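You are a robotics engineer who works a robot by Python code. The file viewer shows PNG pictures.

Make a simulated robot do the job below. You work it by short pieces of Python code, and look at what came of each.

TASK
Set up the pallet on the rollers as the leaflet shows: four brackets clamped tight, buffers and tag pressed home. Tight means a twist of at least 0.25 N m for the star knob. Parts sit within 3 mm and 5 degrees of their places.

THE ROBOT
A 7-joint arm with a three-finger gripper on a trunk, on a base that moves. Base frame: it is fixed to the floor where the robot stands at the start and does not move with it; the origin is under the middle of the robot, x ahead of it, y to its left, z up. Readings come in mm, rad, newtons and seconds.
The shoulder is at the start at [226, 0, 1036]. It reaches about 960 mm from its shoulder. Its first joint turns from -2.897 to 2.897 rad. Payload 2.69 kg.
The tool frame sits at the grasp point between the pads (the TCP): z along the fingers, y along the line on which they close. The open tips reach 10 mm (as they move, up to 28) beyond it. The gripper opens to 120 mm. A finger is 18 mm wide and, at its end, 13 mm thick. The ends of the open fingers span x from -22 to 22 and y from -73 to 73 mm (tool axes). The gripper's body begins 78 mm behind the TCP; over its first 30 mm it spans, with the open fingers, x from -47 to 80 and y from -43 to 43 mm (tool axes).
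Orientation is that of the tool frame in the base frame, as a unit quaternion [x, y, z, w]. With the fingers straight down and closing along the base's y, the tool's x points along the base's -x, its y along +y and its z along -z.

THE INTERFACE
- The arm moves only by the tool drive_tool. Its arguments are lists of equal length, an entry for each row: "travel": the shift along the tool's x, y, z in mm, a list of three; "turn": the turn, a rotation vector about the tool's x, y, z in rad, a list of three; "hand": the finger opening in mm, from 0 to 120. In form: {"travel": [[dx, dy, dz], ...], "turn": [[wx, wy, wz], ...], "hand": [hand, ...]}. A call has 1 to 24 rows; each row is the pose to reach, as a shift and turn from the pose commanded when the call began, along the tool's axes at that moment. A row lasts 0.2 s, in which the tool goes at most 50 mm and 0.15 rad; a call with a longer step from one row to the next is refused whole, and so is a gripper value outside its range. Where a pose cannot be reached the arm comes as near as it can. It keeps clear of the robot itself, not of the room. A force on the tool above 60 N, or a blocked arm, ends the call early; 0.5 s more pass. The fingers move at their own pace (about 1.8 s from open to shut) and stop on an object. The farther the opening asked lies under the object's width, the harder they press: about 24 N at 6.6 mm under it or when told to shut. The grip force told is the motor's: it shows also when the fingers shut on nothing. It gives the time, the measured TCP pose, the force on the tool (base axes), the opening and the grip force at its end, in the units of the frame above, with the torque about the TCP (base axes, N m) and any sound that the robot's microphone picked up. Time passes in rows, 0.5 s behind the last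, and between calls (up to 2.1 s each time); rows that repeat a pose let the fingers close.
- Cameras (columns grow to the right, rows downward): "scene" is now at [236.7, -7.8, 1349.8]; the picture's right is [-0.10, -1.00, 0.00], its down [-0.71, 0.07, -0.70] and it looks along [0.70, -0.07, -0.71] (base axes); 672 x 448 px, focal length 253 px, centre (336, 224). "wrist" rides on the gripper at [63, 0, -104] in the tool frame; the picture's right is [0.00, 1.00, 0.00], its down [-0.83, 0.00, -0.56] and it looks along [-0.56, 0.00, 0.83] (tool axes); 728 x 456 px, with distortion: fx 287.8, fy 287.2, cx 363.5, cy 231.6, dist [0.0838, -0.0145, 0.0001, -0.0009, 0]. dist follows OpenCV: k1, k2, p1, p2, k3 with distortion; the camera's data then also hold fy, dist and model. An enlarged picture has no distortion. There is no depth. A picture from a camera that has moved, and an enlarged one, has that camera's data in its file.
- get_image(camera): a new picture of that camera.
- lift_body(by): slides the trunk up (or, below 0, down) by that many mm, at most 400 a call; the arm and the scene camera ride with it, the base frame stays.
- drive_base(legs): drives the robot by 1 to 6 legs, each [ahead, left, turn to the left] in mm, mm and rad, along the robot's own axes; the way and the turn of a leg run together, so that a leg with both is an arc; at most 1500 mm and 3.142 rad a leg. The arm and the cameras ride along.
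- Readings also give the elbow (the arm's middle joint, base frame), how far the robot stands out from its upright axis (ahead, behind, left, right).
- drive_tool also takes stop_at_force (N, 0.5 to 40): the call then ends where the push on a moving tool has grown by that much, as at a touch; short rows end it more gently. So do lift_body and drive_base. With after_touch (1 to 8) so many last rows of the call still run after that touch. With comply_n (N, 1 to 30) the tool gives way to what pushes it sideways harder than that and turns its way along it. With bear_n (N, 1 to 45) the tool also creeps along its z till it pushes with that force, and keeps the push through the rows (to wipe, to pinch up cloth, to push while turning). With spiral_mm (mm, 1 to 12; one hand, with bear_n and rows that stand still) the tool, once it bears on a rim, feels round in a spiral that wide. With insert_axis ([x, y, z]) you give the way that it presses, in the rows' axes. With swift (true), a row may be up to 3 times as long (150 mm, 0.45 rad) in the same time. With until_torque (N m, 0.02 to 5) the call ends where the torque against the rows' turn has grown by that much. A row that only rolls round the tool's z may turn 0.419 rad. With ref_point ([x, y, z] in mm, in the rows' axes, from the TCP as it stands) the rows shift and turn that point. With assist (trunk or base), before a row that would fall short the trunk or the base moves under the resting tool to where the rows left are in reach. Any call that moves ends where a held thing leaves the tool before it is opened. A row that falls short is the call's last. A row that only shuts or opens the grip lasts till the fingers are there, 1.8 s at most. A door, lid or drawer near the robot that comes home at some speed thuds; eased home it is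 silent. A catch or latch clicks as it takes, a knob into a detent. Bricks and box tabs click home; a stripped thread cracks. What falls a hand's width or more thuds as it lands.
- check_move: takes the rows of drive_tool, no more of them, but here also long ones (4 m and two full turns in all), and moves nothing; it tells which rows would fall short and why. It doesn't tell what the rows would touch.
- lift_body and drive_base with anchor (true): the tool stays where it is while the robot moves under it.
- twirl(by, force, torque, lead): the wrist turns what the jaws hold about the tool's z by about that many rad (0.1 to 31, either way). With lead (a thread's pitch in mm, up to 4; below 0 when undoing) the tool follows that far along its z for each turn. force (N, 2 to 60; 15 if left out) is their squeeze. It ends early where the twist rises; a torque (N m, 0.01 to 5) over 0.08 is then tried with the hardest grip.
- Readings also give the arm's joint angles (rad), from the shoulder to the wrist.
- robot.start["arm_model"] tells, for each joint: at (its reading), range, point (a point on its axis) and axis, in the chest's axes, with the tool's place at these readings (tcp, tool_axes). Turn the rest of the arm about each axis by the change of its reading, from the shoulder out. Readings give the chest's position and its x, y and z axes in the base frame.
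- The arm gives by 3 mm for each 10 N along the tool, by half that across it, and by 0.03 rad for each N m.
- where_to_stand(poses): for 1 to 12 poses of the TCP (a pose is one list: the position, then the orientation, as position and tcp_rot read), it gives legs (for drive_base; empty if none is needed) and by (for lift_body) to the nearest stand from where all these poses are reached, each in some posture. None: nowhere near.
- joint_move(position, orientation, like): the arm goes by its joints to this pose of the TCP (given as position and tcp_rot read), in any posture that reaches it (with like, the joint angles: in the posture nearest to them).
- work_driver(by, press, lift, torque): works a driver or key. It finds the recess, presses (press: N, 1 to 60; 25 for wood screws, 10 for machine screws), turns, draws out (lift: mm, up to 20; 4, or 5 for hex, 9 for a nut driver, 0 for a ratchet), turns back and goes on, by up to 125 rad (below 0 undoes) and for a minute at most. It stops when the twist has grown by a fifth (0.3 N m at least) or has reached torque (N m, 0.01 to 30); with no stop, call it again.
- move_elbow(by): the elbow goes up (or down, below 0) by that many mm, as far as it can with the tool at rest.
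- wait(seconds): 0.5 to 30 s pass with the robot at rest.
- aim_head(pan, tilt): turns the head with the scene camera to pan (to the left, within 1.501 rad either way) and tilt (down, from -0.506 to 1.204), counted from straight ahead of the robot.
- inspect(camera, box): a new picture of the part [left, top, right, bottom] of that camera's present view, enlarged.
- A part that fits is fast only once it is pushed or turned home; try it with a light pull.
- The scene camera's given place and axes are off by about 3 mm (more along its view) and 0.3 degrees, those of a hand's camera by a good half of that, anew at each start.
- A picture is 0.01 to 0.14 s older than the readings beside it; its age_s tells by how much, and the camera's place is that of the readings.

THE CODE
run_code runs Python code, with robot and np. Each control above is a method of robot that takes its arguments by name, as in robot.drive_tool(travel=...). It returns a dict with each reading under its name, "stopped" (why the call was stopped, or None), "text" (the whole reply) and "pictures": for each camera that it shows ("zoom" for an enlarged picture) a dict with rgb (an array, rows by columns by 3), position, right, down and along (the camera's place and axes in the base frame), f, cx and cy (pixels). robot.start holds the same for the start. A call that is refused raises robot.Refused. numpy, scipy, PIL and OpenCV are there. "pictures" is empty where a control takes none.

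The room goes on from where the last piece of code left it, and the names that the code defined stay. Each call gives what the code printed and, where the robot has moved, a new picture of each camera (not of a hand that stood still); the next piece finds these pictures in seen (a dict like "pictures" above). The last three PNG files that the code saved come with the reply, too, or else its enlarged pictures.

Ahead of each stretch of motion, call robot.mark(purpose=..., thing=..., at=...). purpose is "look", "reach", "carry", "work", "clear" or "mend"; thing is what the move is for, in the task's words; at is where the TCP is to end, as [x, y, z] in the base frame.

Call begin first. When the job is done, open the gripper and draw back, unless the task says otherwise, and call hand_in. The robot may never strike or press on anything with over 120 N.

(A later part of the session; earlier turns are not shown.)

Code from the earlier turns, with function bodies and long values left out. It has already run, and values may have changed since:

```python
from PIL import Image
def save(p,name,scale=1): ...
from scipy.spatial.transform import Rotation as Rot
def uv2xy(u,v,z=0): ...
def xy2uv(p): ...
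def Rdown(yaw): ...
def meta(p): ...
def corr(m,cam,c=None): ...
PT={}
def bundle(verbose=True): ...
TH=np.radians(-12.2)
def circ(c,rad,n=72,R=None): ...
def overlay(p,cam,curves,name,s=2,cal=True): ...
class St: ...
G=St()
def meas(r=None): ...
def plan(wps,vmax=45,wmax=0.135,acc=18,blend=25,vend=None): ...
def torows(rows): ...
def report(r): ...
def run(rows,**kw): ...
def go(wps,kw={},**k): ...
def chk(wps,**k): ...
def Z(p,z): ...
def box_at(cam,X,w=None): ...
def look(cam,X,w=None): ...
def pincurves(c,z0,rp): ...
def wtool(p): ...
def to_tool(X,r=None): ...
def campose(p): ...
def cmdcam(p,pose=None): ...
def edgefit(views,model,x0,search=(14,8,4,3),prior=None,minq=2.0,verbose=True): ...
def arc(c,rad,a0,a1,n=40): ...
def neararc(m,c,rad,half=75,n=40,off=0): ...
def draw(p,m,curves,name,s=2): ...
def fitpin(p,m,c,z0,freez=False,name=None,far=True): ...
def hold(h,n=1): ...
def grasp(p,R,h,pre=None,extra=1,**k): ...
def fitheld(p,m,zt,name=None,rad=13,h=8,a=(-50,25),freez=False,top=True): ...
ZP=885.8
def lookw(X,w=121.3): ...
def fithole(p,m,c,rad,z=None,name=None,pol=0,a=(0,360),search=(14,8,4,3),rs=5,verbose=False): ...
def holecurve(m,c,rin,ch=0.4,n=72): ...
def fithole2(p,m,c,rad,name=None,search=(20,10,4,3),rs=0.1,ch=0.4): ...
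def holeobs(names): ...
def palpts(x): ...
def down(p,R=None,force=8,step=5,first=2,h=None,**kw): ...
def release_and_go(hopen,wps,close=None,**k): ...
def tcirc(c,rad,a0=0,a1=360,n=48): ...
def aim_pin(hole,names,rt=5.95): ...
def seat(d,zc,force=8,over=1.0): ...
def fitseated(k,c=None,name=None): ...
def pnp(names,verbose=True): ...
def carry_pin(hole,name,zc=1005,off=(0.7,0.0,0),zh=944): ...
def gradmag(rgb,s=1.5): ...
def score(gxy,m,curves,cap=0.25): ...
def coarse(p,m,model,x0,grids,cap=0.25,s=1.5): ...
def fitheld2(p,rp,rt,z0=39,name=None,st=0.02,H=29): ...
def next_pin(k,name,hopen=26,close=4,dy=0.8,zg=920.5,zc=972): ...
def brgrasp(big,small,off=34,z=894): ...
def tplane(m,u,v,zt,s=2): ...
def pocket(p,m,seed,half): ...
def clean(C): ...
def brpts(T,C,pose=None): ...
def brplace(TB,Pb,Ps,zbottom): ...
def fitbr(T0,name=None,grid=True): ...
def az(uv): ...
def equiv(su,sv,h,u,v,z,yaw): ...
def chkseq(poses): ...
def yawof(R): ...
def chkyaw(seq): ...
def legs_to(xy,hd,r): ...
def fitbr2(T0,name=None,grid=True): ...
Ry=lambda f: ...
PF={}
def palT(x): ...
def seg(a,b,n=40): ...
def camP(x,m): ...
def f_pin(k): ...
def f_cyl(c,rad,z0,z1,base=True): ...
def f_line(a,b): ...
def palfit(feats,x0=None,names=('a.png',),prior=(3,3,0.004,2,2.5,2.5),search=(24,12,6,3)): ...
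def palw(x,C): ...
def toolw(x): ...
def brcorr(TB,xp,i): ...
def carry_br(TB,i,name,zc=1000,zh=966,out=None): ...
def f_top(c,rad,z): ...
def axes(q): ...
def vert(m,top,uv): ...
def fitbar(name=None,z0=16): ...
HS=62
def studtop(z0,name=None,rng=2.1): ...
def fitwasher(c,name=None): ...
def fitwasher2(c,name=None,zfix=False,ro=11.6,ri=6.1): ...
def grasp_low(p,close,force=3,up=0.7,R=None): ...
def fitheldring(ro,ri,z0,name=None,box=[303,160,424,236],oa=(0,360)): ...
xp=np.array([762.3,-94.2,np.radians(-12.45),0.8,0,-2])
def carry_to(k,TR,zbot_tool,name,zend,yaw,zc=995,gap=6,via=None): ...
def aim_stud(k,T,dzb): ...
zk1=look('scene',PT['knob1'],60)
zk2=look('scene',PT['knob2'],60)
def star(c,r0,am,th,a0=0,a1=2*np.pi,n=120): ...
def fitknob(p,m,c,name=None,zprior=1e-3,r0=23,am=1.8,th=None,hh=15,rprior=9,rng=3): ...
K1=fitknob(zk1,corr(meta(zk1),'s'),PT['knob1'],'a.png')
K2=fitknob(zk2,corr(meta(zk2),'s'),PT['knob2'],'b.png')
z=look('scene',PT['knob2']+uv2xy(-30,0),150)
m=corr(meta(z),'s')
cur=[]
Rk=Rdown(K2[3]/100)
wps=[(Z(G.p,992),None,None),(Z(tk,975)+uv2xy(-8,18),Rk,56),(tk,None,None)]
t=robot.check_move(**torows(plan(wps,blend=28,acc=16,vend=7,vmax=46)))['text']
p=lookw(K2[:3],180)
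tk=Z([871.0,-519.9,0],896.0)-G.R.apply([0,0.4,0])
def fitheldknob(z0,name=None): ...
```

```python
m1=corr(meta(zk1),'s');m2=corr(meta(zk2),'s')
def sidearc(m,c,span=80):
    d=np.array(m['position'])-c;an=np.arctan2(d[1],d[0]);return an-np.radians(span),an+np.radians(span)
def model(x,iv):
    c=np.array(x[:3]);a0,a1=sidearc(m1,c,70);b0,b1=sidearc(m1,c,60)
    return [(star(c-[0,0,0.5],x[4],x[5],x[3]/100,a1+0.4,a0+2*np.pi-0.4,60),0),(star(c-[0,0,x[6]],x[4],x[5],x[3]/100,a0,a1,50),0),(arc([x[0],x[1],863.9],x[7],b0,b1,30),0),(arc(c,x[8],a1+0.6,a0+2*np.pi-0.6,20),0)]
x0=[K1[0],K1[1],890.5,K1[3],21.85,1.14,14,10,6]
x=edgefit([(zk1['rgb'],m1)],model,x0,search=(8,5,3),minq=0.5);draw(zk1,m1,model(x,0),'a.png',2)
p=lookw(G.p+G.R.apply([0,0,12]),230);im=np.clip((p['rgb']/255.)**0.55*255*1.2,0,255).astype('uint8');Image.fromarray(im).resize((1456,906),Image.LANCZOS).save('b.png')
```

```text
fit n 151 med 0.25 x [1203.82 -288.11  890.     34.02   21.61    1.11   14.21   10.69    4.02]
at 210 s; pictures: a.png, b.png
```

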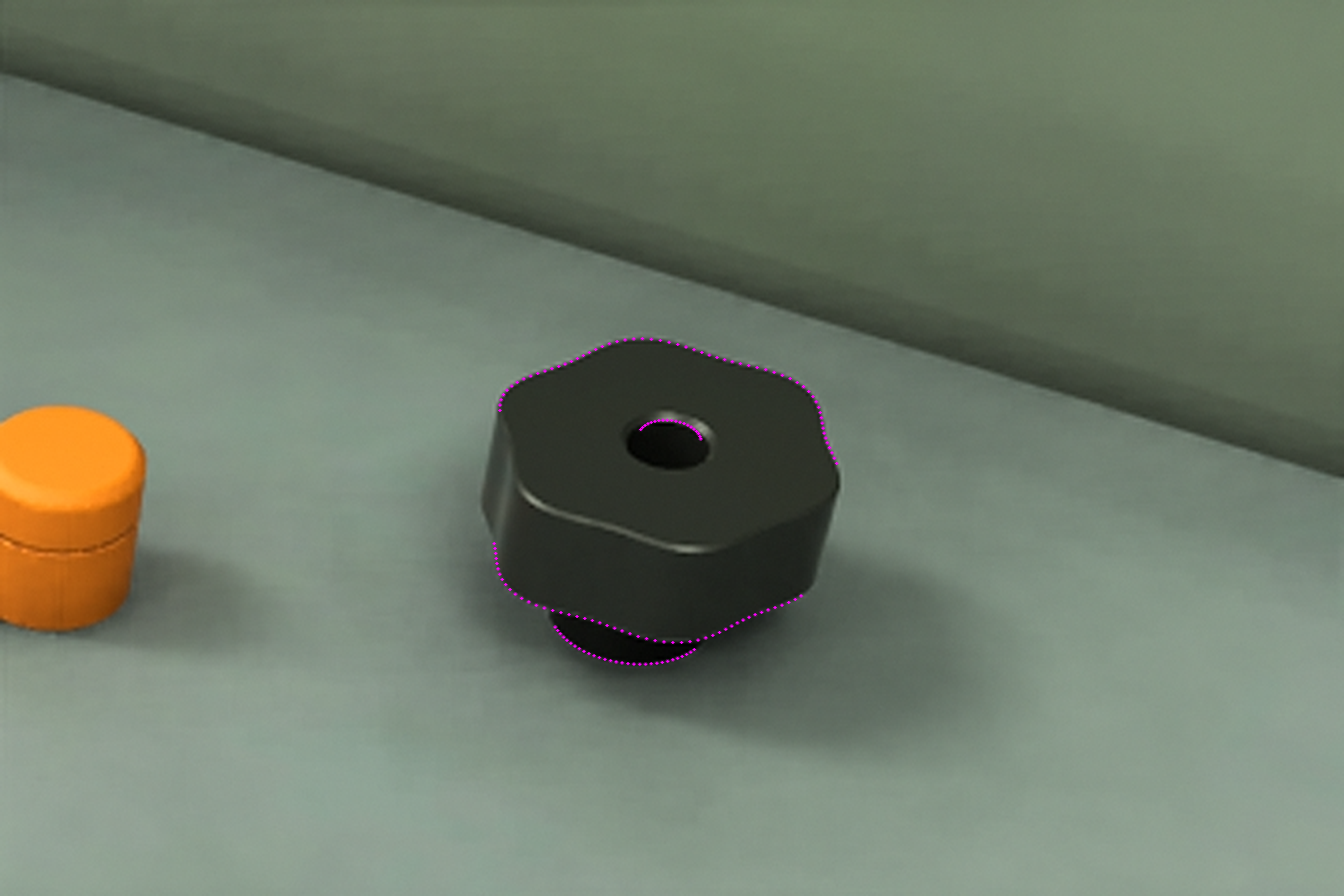

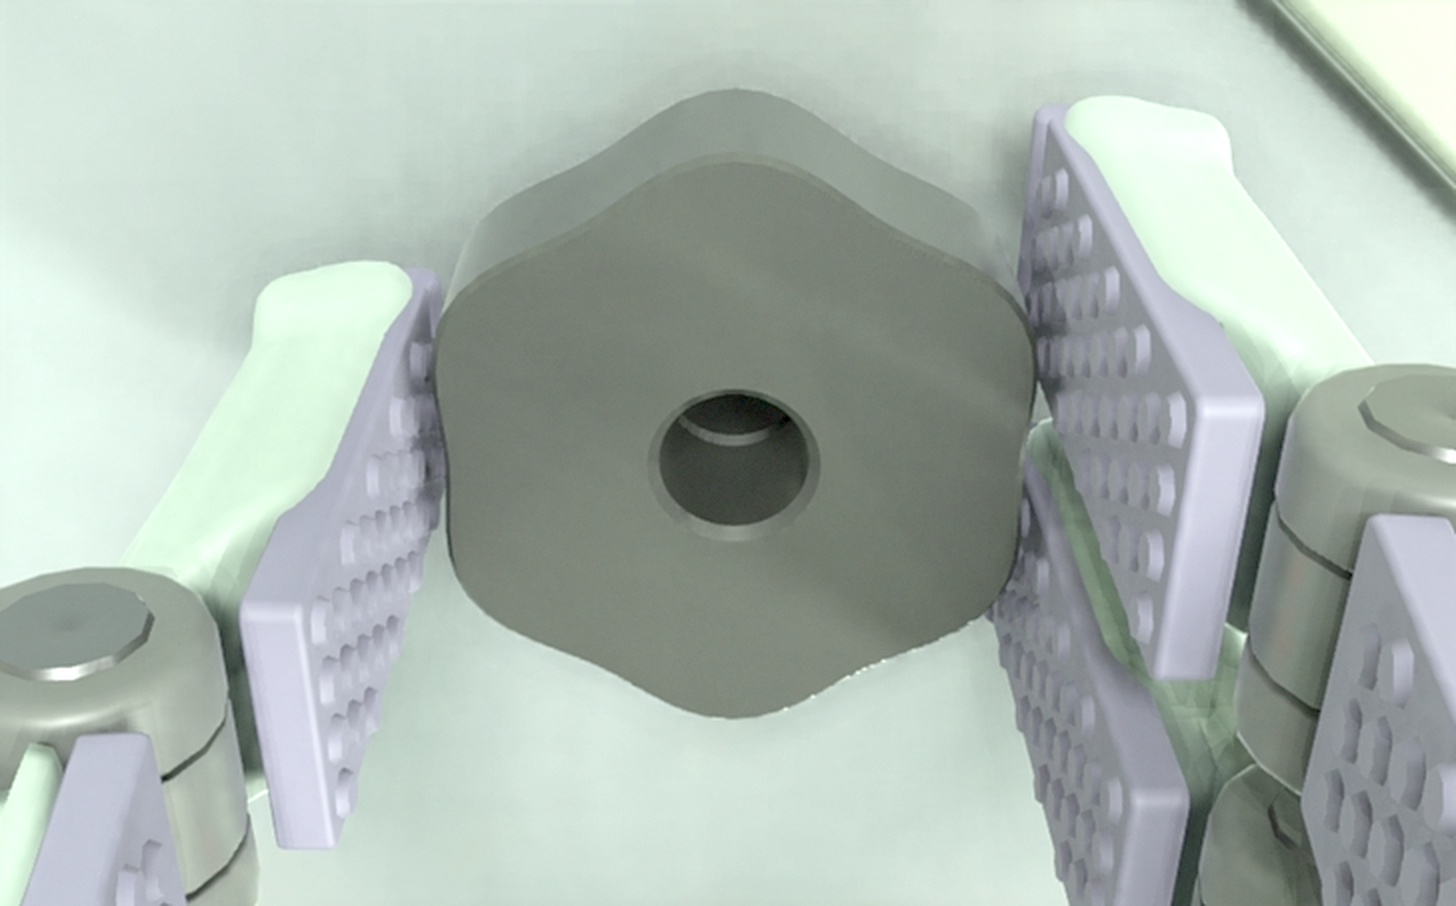

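```python
def fitheldknob(z0,name=None,r0=21.5,zs=0.3,rs=9,x00=None):
    p=lookw(G.p+G.R.apply([0,0,z0+4]),200);m=cmdcam(p)
    p=dict(p);p['rgb']=np.clip((p['rgb']/255.)**0.55*255*1.2,0,255).astype('uint8')
    def T(x): return (np.array(x[:3]),Rot.from_rotvec([x[3]/1000,x[4]/1000,0]))
    def model(x,iv):
        t=T(x);th=x[5]/100
        return [(brpts(t,star([0,0,0.5],x[7],1.11,th,np.radians(95),np.radians(265),70)),0),
                (brpts(t,star([0,0,13.5],x[7],1.11,th,np.radians(-55),np.radians(55),40)),0),
                (brpts(t,arc([0,0,0.8],x[6],np.radians(70),np.radians(290),40)),0)]
    x0=[1,0.3,z0,0,0,0,5.3,r0] if x00 is None else x00
    x0=coarse(p,m,model,x0,[np.arange(-2.5,2.6,0.25),np.arange(-0.6,0.7,0.3)],cap=3,s=2)
    x=edgefit([(p['rgb'],m)],model,x0,search=(6,4,3),prior=[9,9,zs,3,3,10,1,rs],minq=0.5)
    if name: draw(p,m,model(x,0),name,1)
    return T(x),x
TK,xk=fitheldknob(6.3,'a.png',zs=0.02)
TKb,xkb=fitheldknob(6.3,None,zs=9,rs=0.002,r0=21.4)
```

```text
fit n 158 med 0.23 x [ 1.71  0.49  6.3  -0.    1.13 -0.19  5.3  21.5 ]
fit n 156 med 0.21 x [ 1.95  0.49  5.85  0.42  0.93 -0.04  5.27 21.4 ]
at 210 s; pictures: a.png
```

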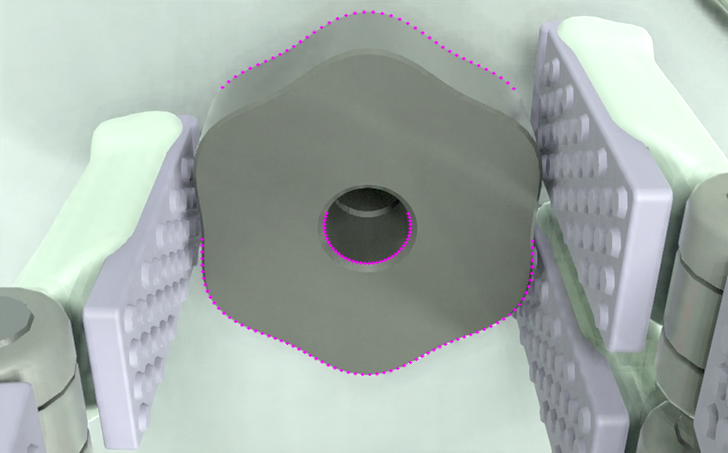

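```python
TK=(np.array([1.83,0.49,6.1]),Rot.identity())
r=carry_to('S2',TK,32.1,'first star knob',ZP+HS+30,TH+np.pi/2,zc=1000,gap=5,via=[(Z(G.p,975)+uv2xy(-8,15),None,None)])
TK,xk=fitheldknob(6.1,'b.png',zs=9,rs=0.002,r0=21.45)
x,d=aim_stud('S2',TK,26)
```

```text
13 every row is in reach
t 212.7 pos [ 743.1 -181.1  984.9] err [-0.66 -0.7   0.  ] rerr(mrad) [-5.93 -2.21 -2.45] F [0.6, 0.7, -0.2] T [-0.02, 0.02, -0.02] w 45.2 gf 24.1 stop None
    joint angles: [-2.047, 1.803, 1.035, 2.384, -2.129, -1.738, -1.96] | joints allow a turn about the tool's z of: [5.061, -0.175]
fit n 148 med 0.22 x [ 1.81  0.48  6.13  0.67  0.09  0.16  5.33 21.45]
fit n 273 med 0.27 x [763.69 -94.51  -0.21   1.03  -4.97   1.2 ]
pallet [763.69 -94.51] -12.28115224475937 dz 1.0313290112925984 tilt [-4.97  1.2 ]
hole [ 742.89 -182.24  953.81] stud [ 744.55 -182.45  885.8 ] to go [  1.66  -0.21 -68.01]
at 213 s; pictures: scene, wrist, b.png
```

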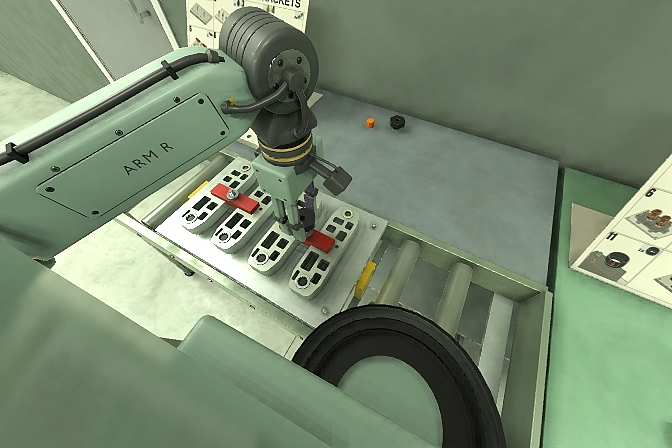

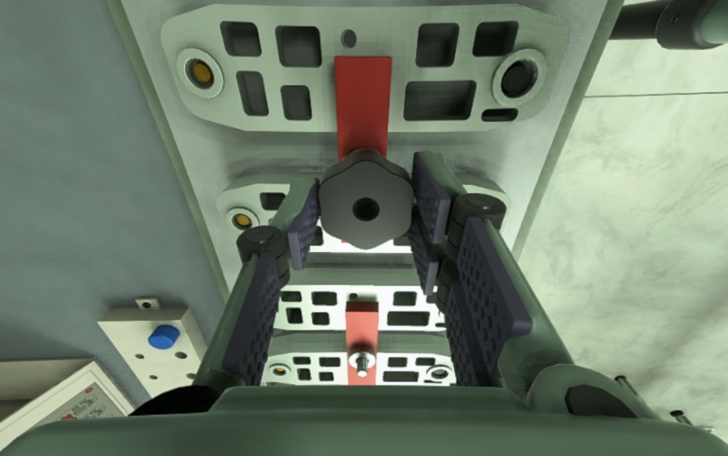

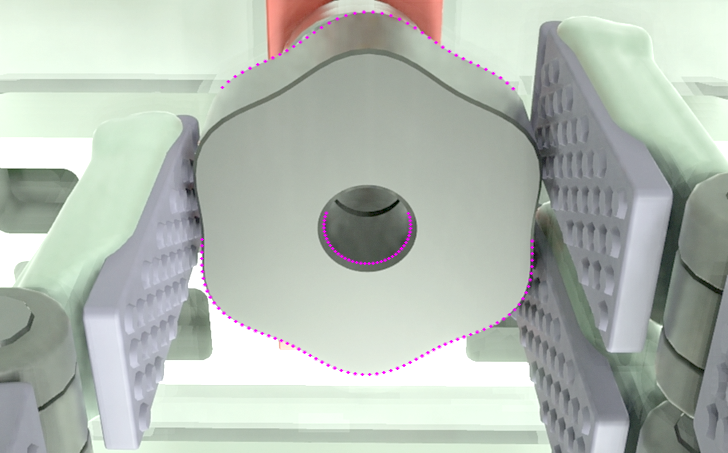

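```python
z0=G.p[2];dd=np.array([1.15,-0.15,0])
rows=[(G.p+dd-[0,0,z],G.R,G.h) for z in (1,3,4.5,6,7.5,9,10.5,12,13.5)]
e0=meas()[0]-G.p
r=run(rows,stop_at_force=5);print(r['text'][:600])
if r['stopped']: G.p[2]=meas()[0][2]-e0[2]
print('went down',z0-G.p[2])
TK,xk=fitheldknob(6.1,'b.png',zs=9,rs=0.002,r0=21.45)
x,d=aim_stud('S2',TK,26)
```

```text
t 214.9 pos [ 744.8 -180.7  974.6] err [-0.11 -0.15  3.2 ] rerr(mrad) [-7.18 -0.65 -2.45] F [-4.0, -0.6, -1.4] T [0.06, 0.1, -0.03] w 45.2 gf 23.8 stop stopped in row 8: the force on the tool changed by as much as was asked; the commanded pose now lies on the row's line, as far along as the tool got
    joint angles: [-2.04, 1.794, 1.063, 2.396, -2.105, -1.726, -1.963] | joints allow a turn about the tool's z of: [5.061, -0.349] | stopped in row 8: the force on the tool changed by as much as was asked; the commanded pose now lies on the row's line, as far along as the tool got
clock: 214.9
position: [744.8, -180.7, 974.6]
tcp_rot: [-0.627, 0.779, -0.003, -0.002]
force: [-4.0, -0.6, -1.4]
torque: [0.06, 0.1, -0.03]
width: 45.2
finger_force: 23.8
joint angles: [-2.04, 1.794, 1.063, 2.396, -2.105, -1.726, -1.963]
elbow: [439.2, -4.4, 1133.9]
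joints allow a turn about the tool's z of: [5.061, -0.349]
trunk travel left (down, up): [-615.0, -2.0]
robot x, y, heading: [292.7, -302.1, -0.161]
stands out: [475.0, 306.0, 399.0, 306.0]
chest position: [419.6, -326.3, 1038.1]
chest axes: [[0.9883, -0.1522, 0.0001], [0.1522, 0.9883, 0.0], [-0.0001, 0.0, 1.0]]
head pan, tilt: [0.
went down 10.299999999999955
fit n 147 med 0.29 x [ 1.87  0.48  6.05 -0.55 -1.38  0.05  5.33 21.45]
fit n 257 med 0.29 x [763.1  -93.63  -0.21   1.18  -5.1    4.84]
pallet [763.1  -93.63] -12.17955265719244 dz 1.1837028670663234 tilt [-5.1   4.84]
hole [ 743.89 -182.4   943.75] stud [ 744.11 -181.6   885.8 ] to go [  0.22   0.8  -57.95]
at 215 s; pictures: scene, wrist, b.png
```

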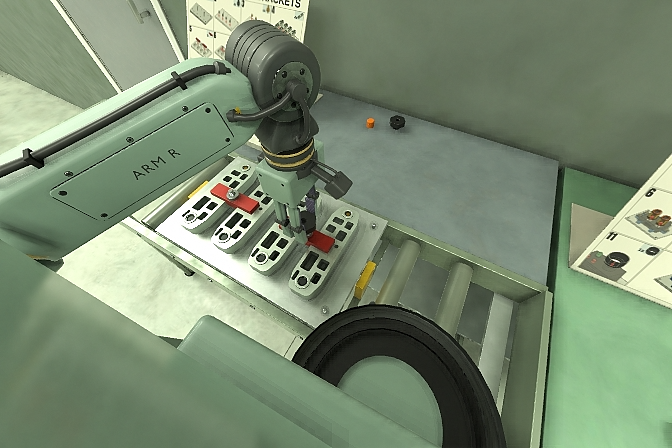

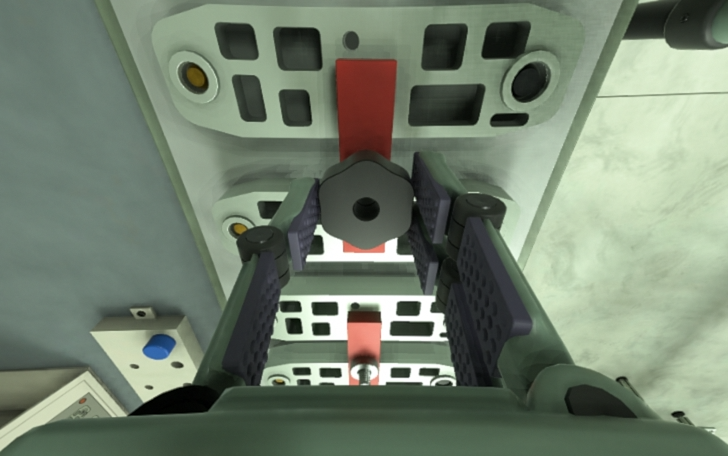

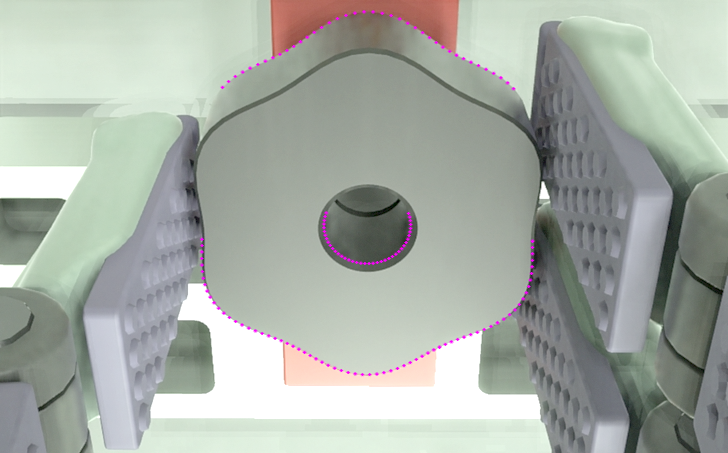

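```python
robot.mark(purpose='work',thing='first star knob',at=list(G.p-[0,0,8]))
def stroke(ang,ref,dlat=np.zeros(3),lead=1.5,h=None,wmax=0.41,**kw):
    h=G.h if h is None else h
    n=int(np.ceil(abs(ang)/wmax))+1;w=np.r_[0.5,np.ones(n-2),0.5];th=np.cumsum(w)/w.sum()*ang
    dl=G.R.inv().apply(dlat)
    tr=[[float(dl[0]*min(1,(i+1)/3)),float(dl[1]*min(1,(i+1)/3)),float(t*lead/2/np.pi)] for i,t in enumerate(th)]
    r=robot.drive_tool(travel=tr,turn=[[0,0,float(t)] for t in th],hand=[h]*n,ref_point=[float(ref[0]),float(ref[1]),0.],**kw)
    ref3=np.array([ref[0],ref[1],0.]);c=G.p+G.R.apply(ref3+tr[-1]);G.R=G.R*Rot.from_rotvec([0,0,ang]);G.p=c-G.R.apply(ref3);G.h=h;G.r=r;report(r)
    return r
try:
    r=stroke(4.5,[1.87,0.48],np.array([-0.5,0,0]),until_torque=0.3)
except robot.Refused as e: print(e)
```

```text
t 217.9 pos [ 743.7 -180.3  973.1] err [ 2.02  1.49 -0.43] rerr(mrad) [-0.   -2.    4.54] F [-0.1, -1.6, -6.6] T [0.01, 0.03, 0.02] w 45.2 gf 23.9 stop None
    joint angles: [-2.012, 1.737, 1.038, 2.405, -2.086, -1.784, 2.492] | joints allow a turn about the tool's z of: [0.524, -0.524]
at 218 s; pictures: scene, wrist
```

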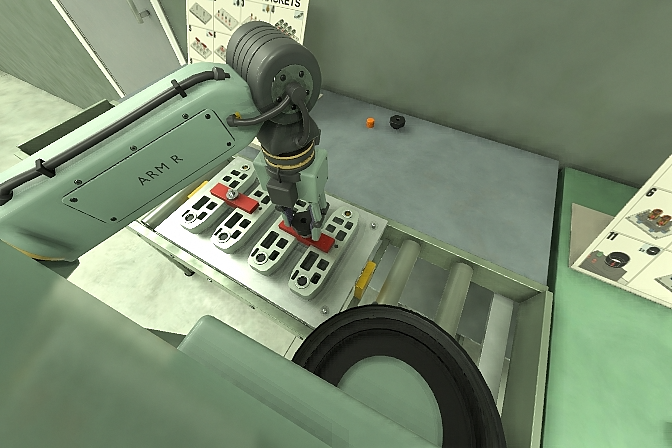

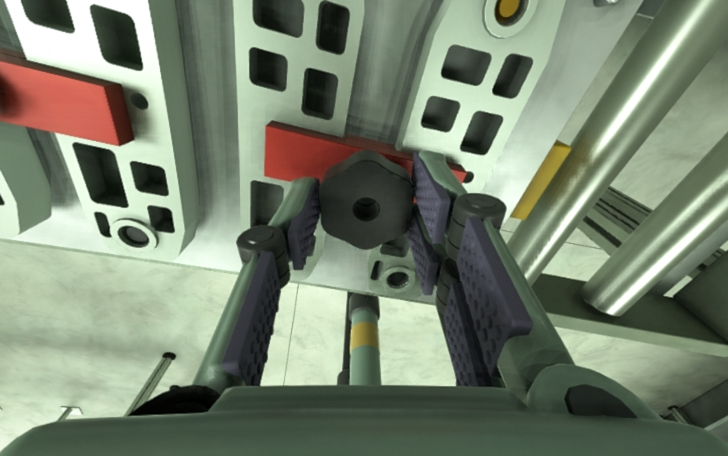

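```python
p=lookw(G.p+G.R.apply([0,0,10]),200);m=cmdcam(p)
p=dict(p);p['rgb']=np.clip((p['rgb']/255.)**0.55*255*1.2,0,255).astype('uint8')
def kmodel(m):
    def model(x,iv):
        t=(np.array(x[:3]),Rot.identity());th=x[3]/100
        return [(brpts(t,star([0,0,0.5],21.45,1.11,th,np.radians(95),np.radians(265),70)),0),(brpts(t,star([0,0,13.5],21.45,1.11,th,np.radians(-55),np.radians(55),40)),0),(brpts(t,arc([0,0,0.8],5.33,np.radians(70),np.radians(290),40)),0)]
    return model
model=kmodel(m)
x0=coarse(p,m,model,[1,0.4,6.1,0],[np.arange(-2.5,2.6,0.25),np.arange(-0.6,0.7,0.3),[0],np.arange(-50,52,4)],cap=3,s=2)
xk=edgefit([(p['rgb'],m)],model,x0,search=(6,4,3),minq=0.5);draw(p,m,model(xk,0),'a.png',1)
zs_=look('scene',Z(palw(xp,PF['S2']),945),60);save(zs_,'b.png',2)
FS2b=[f_line([-130,-60,0],[-130,10,0]),f_line([-130,30,0],[-130,90,0]),f_line([-130,-205,0],[-130,-170,0]),f_line([-100,-210,0],[-40,-210,0]),f_line([0,-210,0],[70,-210,0]),f_top(PF['B4'],3.95,29),f_top(PF['F2'],5.95,29),f_top(PF['F3'],5.95,29)]
x=palfit(FS2b,xp,search=(30,15,6,3),prior=(3,3,0.006,3,6,6),names=('c.png',))
pose=toolw(x);hb=brpts((xk[:3],Rot.identity()),np.array([[0,0,26.]]),pose)[0];print(hb,palw(x,PF['S2']))
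```

```text
fit n 146 med 0.24 x [ 1.92  0.56  5.92 -0.42]
fit n 214 med 0.53 x [761.71 -94.84  -0.22   0.93  -9.76   4.78]
pallet [761.71 -94.84] -12.624443482373437 dz 0.9309747444872444 tilt [-9.76  4.78]
[ 743.45 -182.67  942.53] [ 742.04 -182.66  885.8 ]
at 218 s; pictures: a.png, b.png, c.png
```

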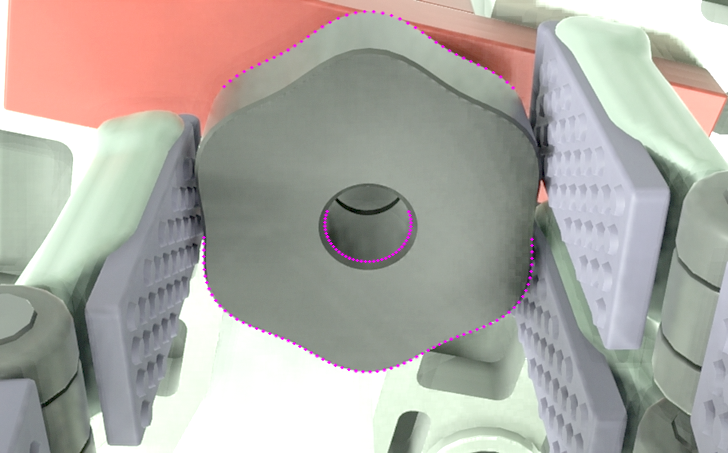

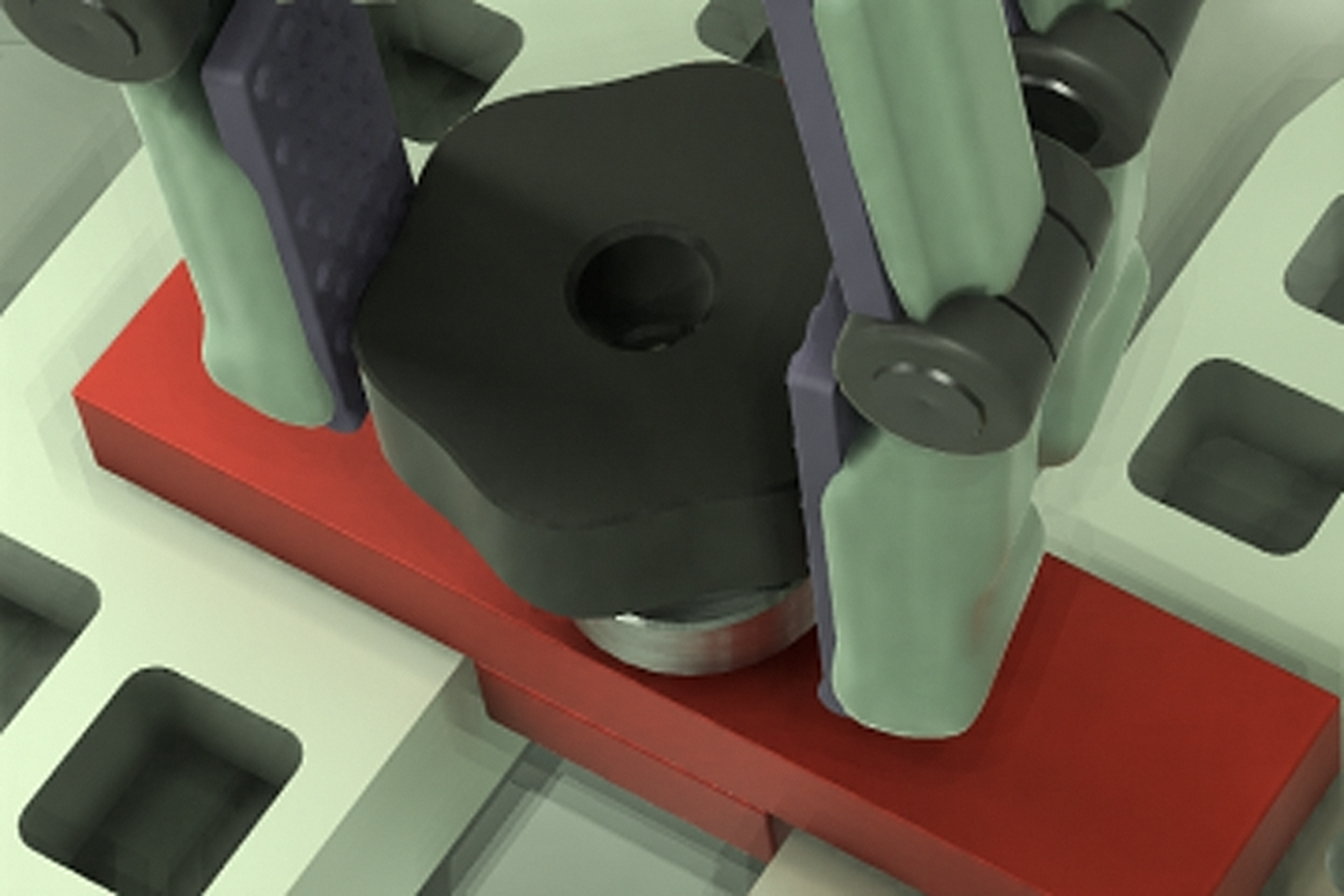

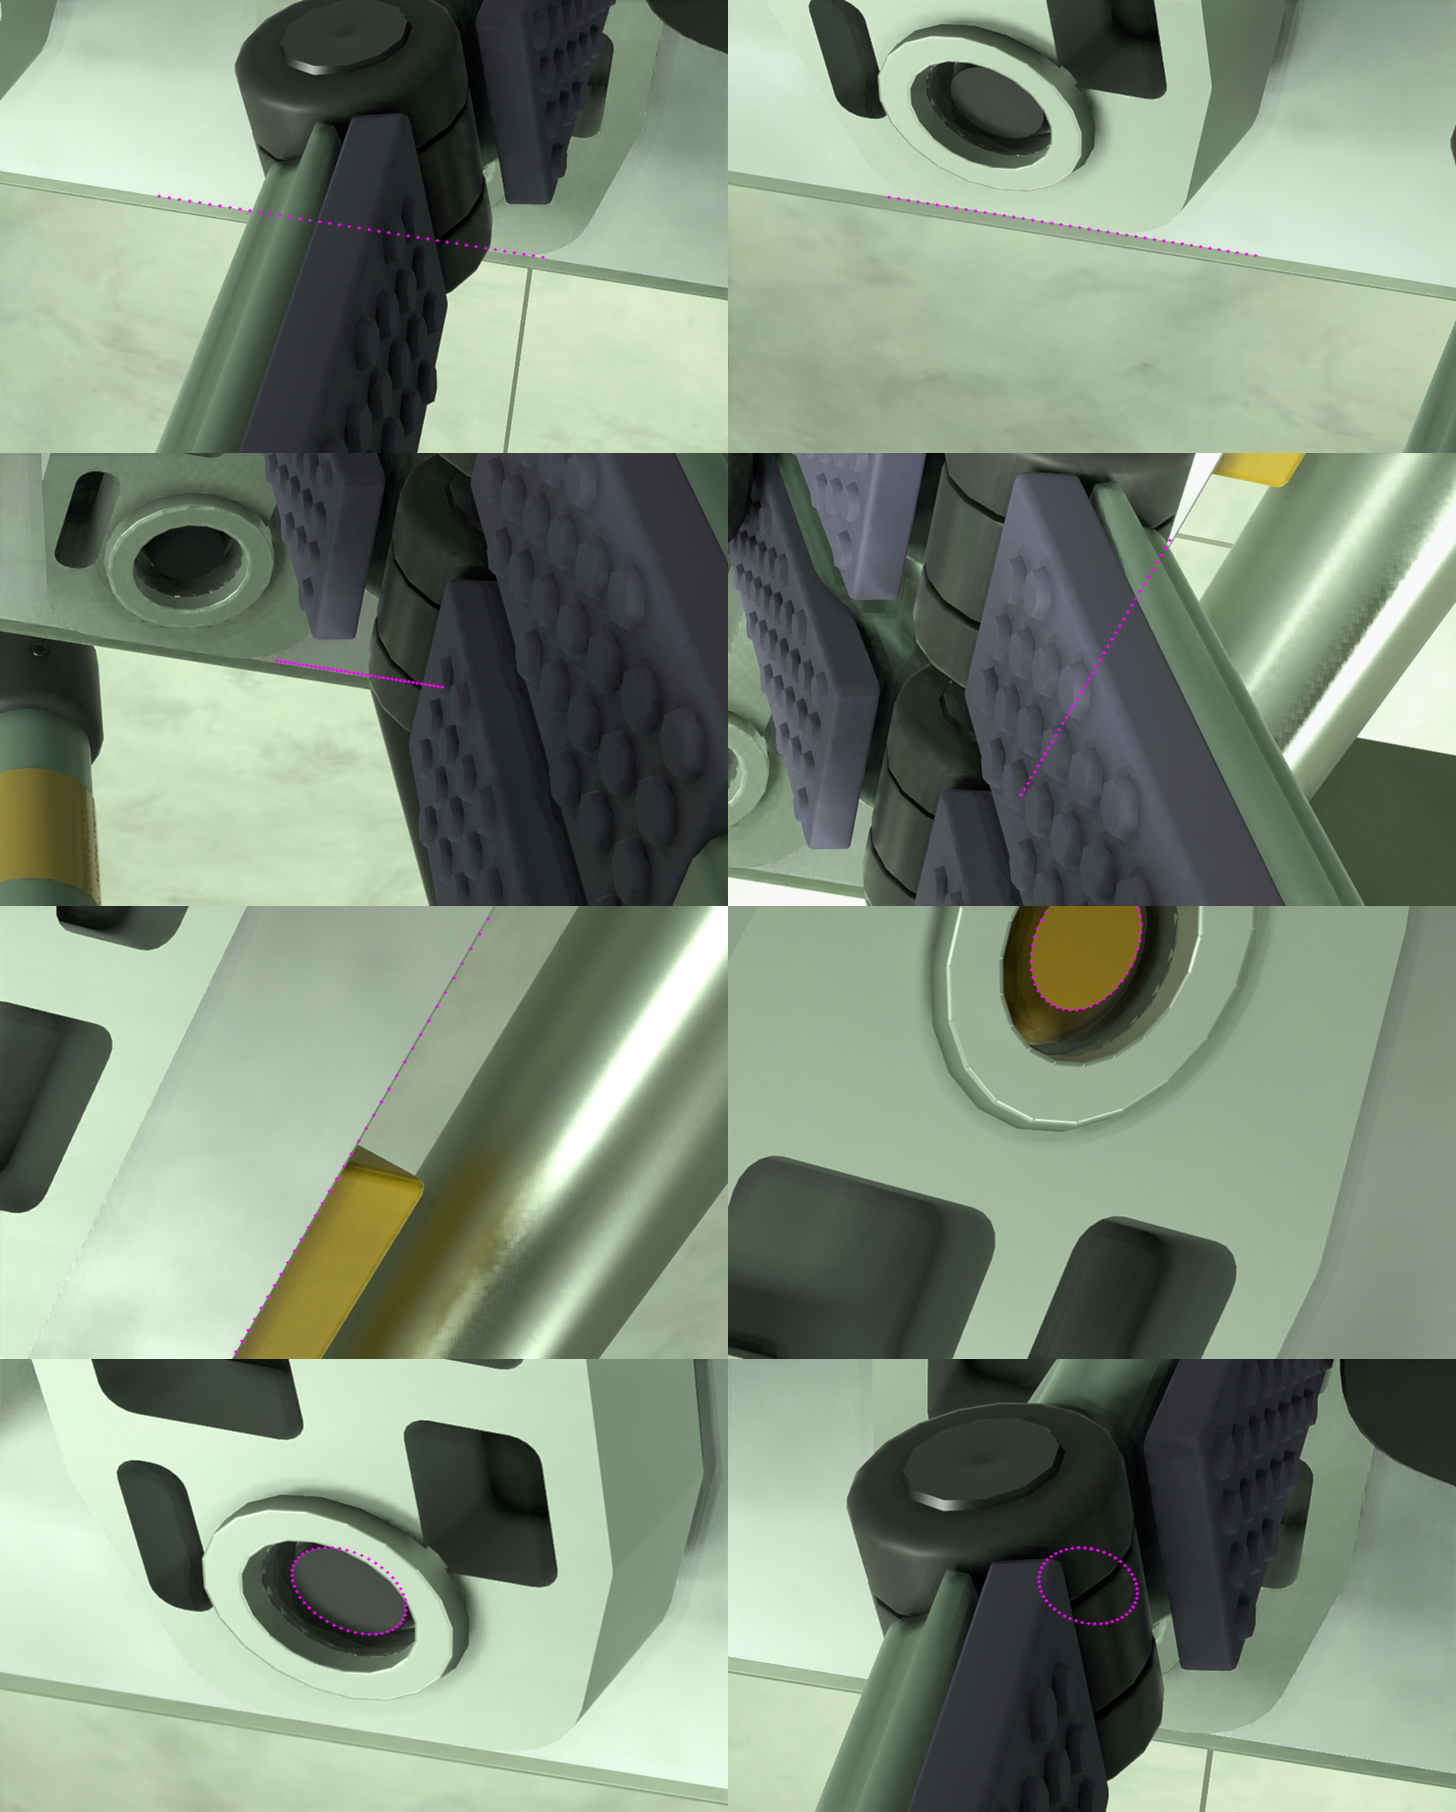

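```python
th=np.linspace(0,-4.5,13)[1:]
print(robot.check_move(travel=[[0,0,0]]*12,turn=[[0,0,float(t)] for t in th],hand=[53]*12)['text'])
print(G.p,yawof(G.R),G.p+G.R.apply([1.87,0.48,0]))
print(robot.start['arm_model'])
```

```text
every row is in reach
[ 741.68 -181.79  973.53] 3.1410514652311745 [ 743.55 -182.27  973.53]
{'at': [-1.84272, 1.91881, 0.86813, 2.02877, -2.24606, -1.97571, -0.45972], 'range': [[-2.86234, 2.86234], [-1.15192, 2.16421], [-2.56563, 2.56563], [0.03491, 2.56563], [-2.86234, 2.86234], [-2.00713, 2.00713], [-3.00197, 3.00197]], 'point': [[100.0, 0.0, 100.0], [100.0, 0.0, 0.0], [72.7, 97.8, 36.8], [37.1, 325.7, 144.2], [136.5, 307.4, 209.9], [338.2, 207.8, 306.4], [338.2, 207.8, 236.4]], 'axis': [[0.0, 0.0, -1.0], [0.9633, 0.2686, 0.0], [-0.2525, 0.9055, 0.3411], [0.5526, 0.4243, -0.7174], [0.8241, -0.4069, 0.3941], [-0.4428, -0.8966, 0.0001], [0.0002, -0.0002, -1.0]], 'slides': [False, False, False, False, False, False, False], 'tcp': [338.2, 207.7, 71.0], 'tool_axes': [[-1.0, -0.0011, -0.0002], [-0.0011, 1.0, -0.0002], [0.0002, -0.0002, -1.0]]}
at 218 s; pictures: scene, wrist
```

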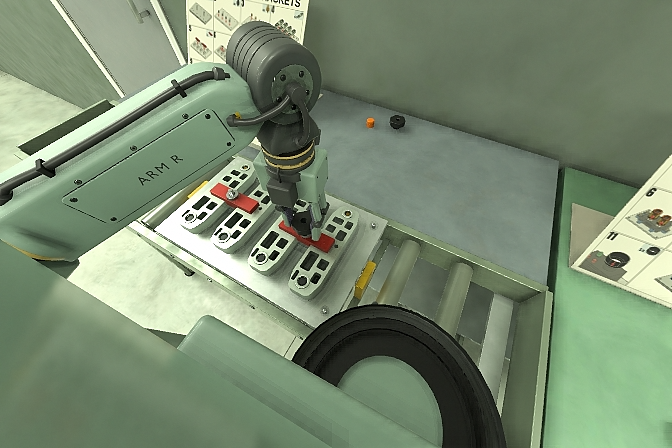

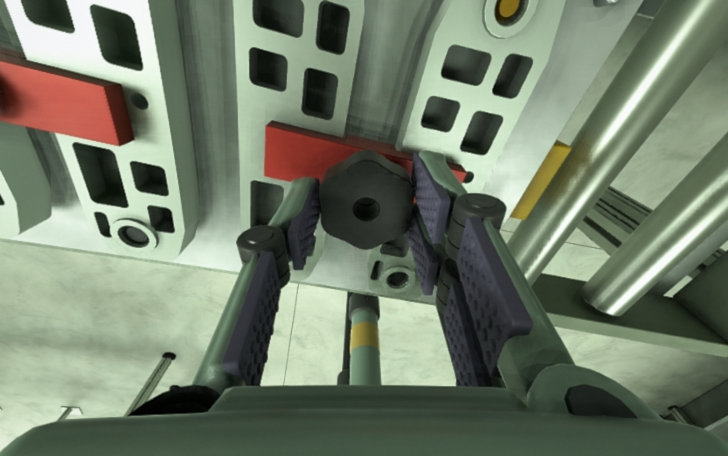

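```python
def rollback(ang,pend,h=54):
    n=int(np.ceil(abs(ang)/0.41))+1;w=np.r_[0.5,np.ones(n-2),0.5];f=np.cumsum(w)/w.sum()
    D=G.R.inv().apply(pend-G.p)
    r=robot.drive_tool(travel=[[0,0,0]]+[[float(a) for a in D*t] for t in f],turn=[[0,0,0]]+[[0,0,float(ang*t)] for t in f],hand=[h]*(n+1))
    G.p=np.array(pend,float);G.R=G.R*Rot.from_rotvec([0,0,ang]);G.h=h;G.r=r;report(r);return r
r=rollback(-4.5,np.array([743.4,-182.3,972.8]))
assert not r['stopped']
r=robot.twirl(by=31,force=15,torque=0.45,lead=1.5);print(r['text'])
```

```text
t 221.9 pos [ 743.8 -182.3  973.4] err [0.4 0.  0.6] rerr(mrad) [ 1.26 -1.56  0.36] F [-0.3, -0.7, 0.0] T [0.0, 0.04, 0.01] w 53.6 gf 0.1 stop None
    joint angles: [-2.082, 1.869, 1.079, 2.403, -2.133, -1.655, -1.932] | joints allow a turn about the tool's z of: [5.061, 0.0]
clock: 290.8
position: [743.2, -181.8, 984.5]
tcp_rot: [0.994, -0.108, 0.0, 0.001]
force: [0.7, -0.1, 0.6]
mean force: [-0.02, 0.01, -0.19]
torque: [-0.02, -0.01, -0.02]
width: 65.9
finger_force: 0.0
joint angles: [-1.869, 1.548, 0.93, 2.386, -2.054, -2.009, 2.585]
elbow: [493.2, 20.0, 1053.0]
trunk travel left (down, up): [-616.0, -3.0]
robot x, y, heading: [292.7, -302.1, -0.161]
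stands out: [512.0, 306.0, 424.0, 306.0]
chest position: [418.2, -326.6, 1039.2]
chest axes: [[0.9883, -0.1522, 0.0], [0.1522, 0.9883, 0.0], [0.0, 0.0, 1.0]]
head pan, tilt: [0.45, 0.977]
fingers rolled: 14.155
strokes: 5
at 291 s; pictures: scene, wrist
```

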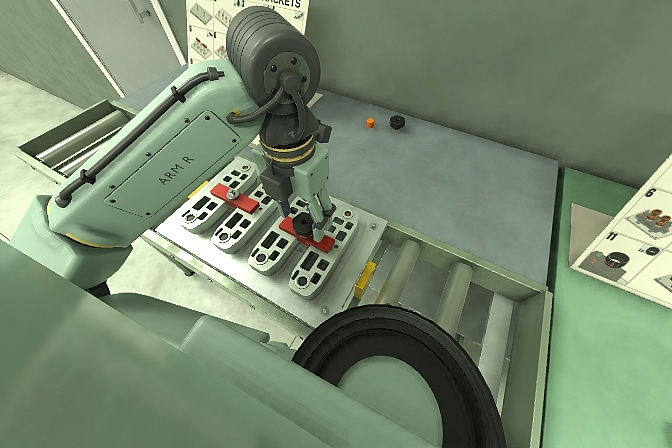

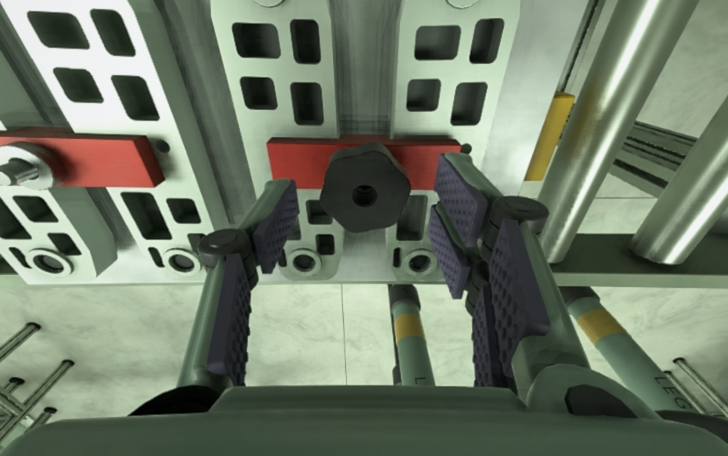

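```python
print({k:v for k,v in r.items() if k not in('pictures','text')})
print(repr(r['text'][:300]))
G.r=r;pm,Rm=meas();G.p=pm.copy();G.R=Rdown(yawof(Rm));G.h=66;print(G.p,np.degrees(yawof(Rm)))
zs_=look('scene',Z(palw(xp,PF['S2']),945),60);save(zs_,'b.png',2)
def knobinhand(z0,name=None,zr=6):
    p=lookw(G.p+G.R.apply([0,0,z0+4]),200);m=cmdcam(p)
    p=dict(p);p['rgb']=np.clip((p['rgb']/255.)**0.55*255*1.2,0,255).astype('uint8')
    model=kmodel(m)
    x0=coarse(p,m,model,[0,0,z0,0],[np.arange(-3,3.1,0.5),np.arange(-1.5,1.6,0.5),np.arange(-zr,zr+.1,1),np.arange(-50,52,6)],cap=3,s=2)
    xk=edgefit([(p['rgb'],m)],model,x0,search=(6,4,3),minq=0.5)
    if name: draw(p,m,model(xk,0),name,1)
    return xk
xk=knobinhand(20,'a.png')
FS2c=[f_line([-130,-150,0],[-130,-100,0]),f_line([-130,-100,0],[-130,-40,0]),f_line([-130,30,0],[-130,90,0]),f_line([30,-210,0],[70,-210,0]),f_top(PF['F4'],5.95,29),f_top(PF['F3'],5.95,29),f_top(PF['F2'],5.95,29),f_top(PF['F1'],5.95,29)]
x=palfit(FS2c,xp,search=(30,15,6,3),prior=(3,3,0.006,3,6,6),names=('c.png',))
pose=toolw(x);hb=brpts((xk[:3],Rot.identity()),np.array([[0,0,26.]]),pose)[0];print(hb,palw(x,PF['S2']))
```

```text
{'stopped': None, 'clock': 290.8, 'position': [743.2, -181.8, 984.5], 'tcp_rot': [0.994, -0.108, 0.0, 0.001], 'force': [0.7, -0.1, 0.6], 'mean force': [-0.02, 0.01, -0.19], 'torque': [-0.02, -0.01, -0.02], 'width': 65.9, 'finger_force': 0.0, 'joint angles': [-1.869, 1.548, 0.93, 2.386, -2.054, -2.009, 2.585], 'elbow': [493.2, 20.0, 1053.0], 'trunk travel left (down, up)': [-616.0, -3.0], 'robot x, y, heading': [292.7, -302.1, -0.161], 'stands out': [512.0, 306.0, 424.0, 306.0], 'chest position': [418.2, -326.6, 1039.2], 'chest axes': [[0.9883, -0.1522, 0.0], [0.1522, 0.9883, 0.0], [0.0, 0.0, 1.0]], 'head pan, tilt': [0.45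, 0.977], 'fingers rolled': 14.155, 'strokes': 5}
'clock: 290.8\nposition: [743.2, -181.8, 984.5]\ntcp_rot: [0.994, -0.108, 0.0, 0.001]\nforce: [0.7, -0.1, 0.6]\nmean force: [-0.02, 0.01, -0.19]\ntorque: [-0.02, -0.01, -0.02]\nwidth: 65.9\nfinger_force: 0.0\njoint angles: [-1.869, 1.548, 0.93, 2.386, -2.054, -2.009, 2.585]\nelbow: [493.2, 20.0, 1053.0]\ntrunk'
[ 743.2 -181.8  984.5] 167.59807031674714
fit n 147 med 0.26 x [ 1.47 -0.17 20.19 29.25]
fit n 262 med 0.88 x [766.64 -95.17  -0.21  -3.25   5.36 -20.82]
pallet [766.64 -95.17] -11.93610110671939 dz -3.253702483313305 tilt [  5.36 -20.82]
[ 745.63 -181.7   935.1 ] [ 748.03 -183.23  885.8 ]
at 291 s; pictures: b.png, a.png, c.png
```

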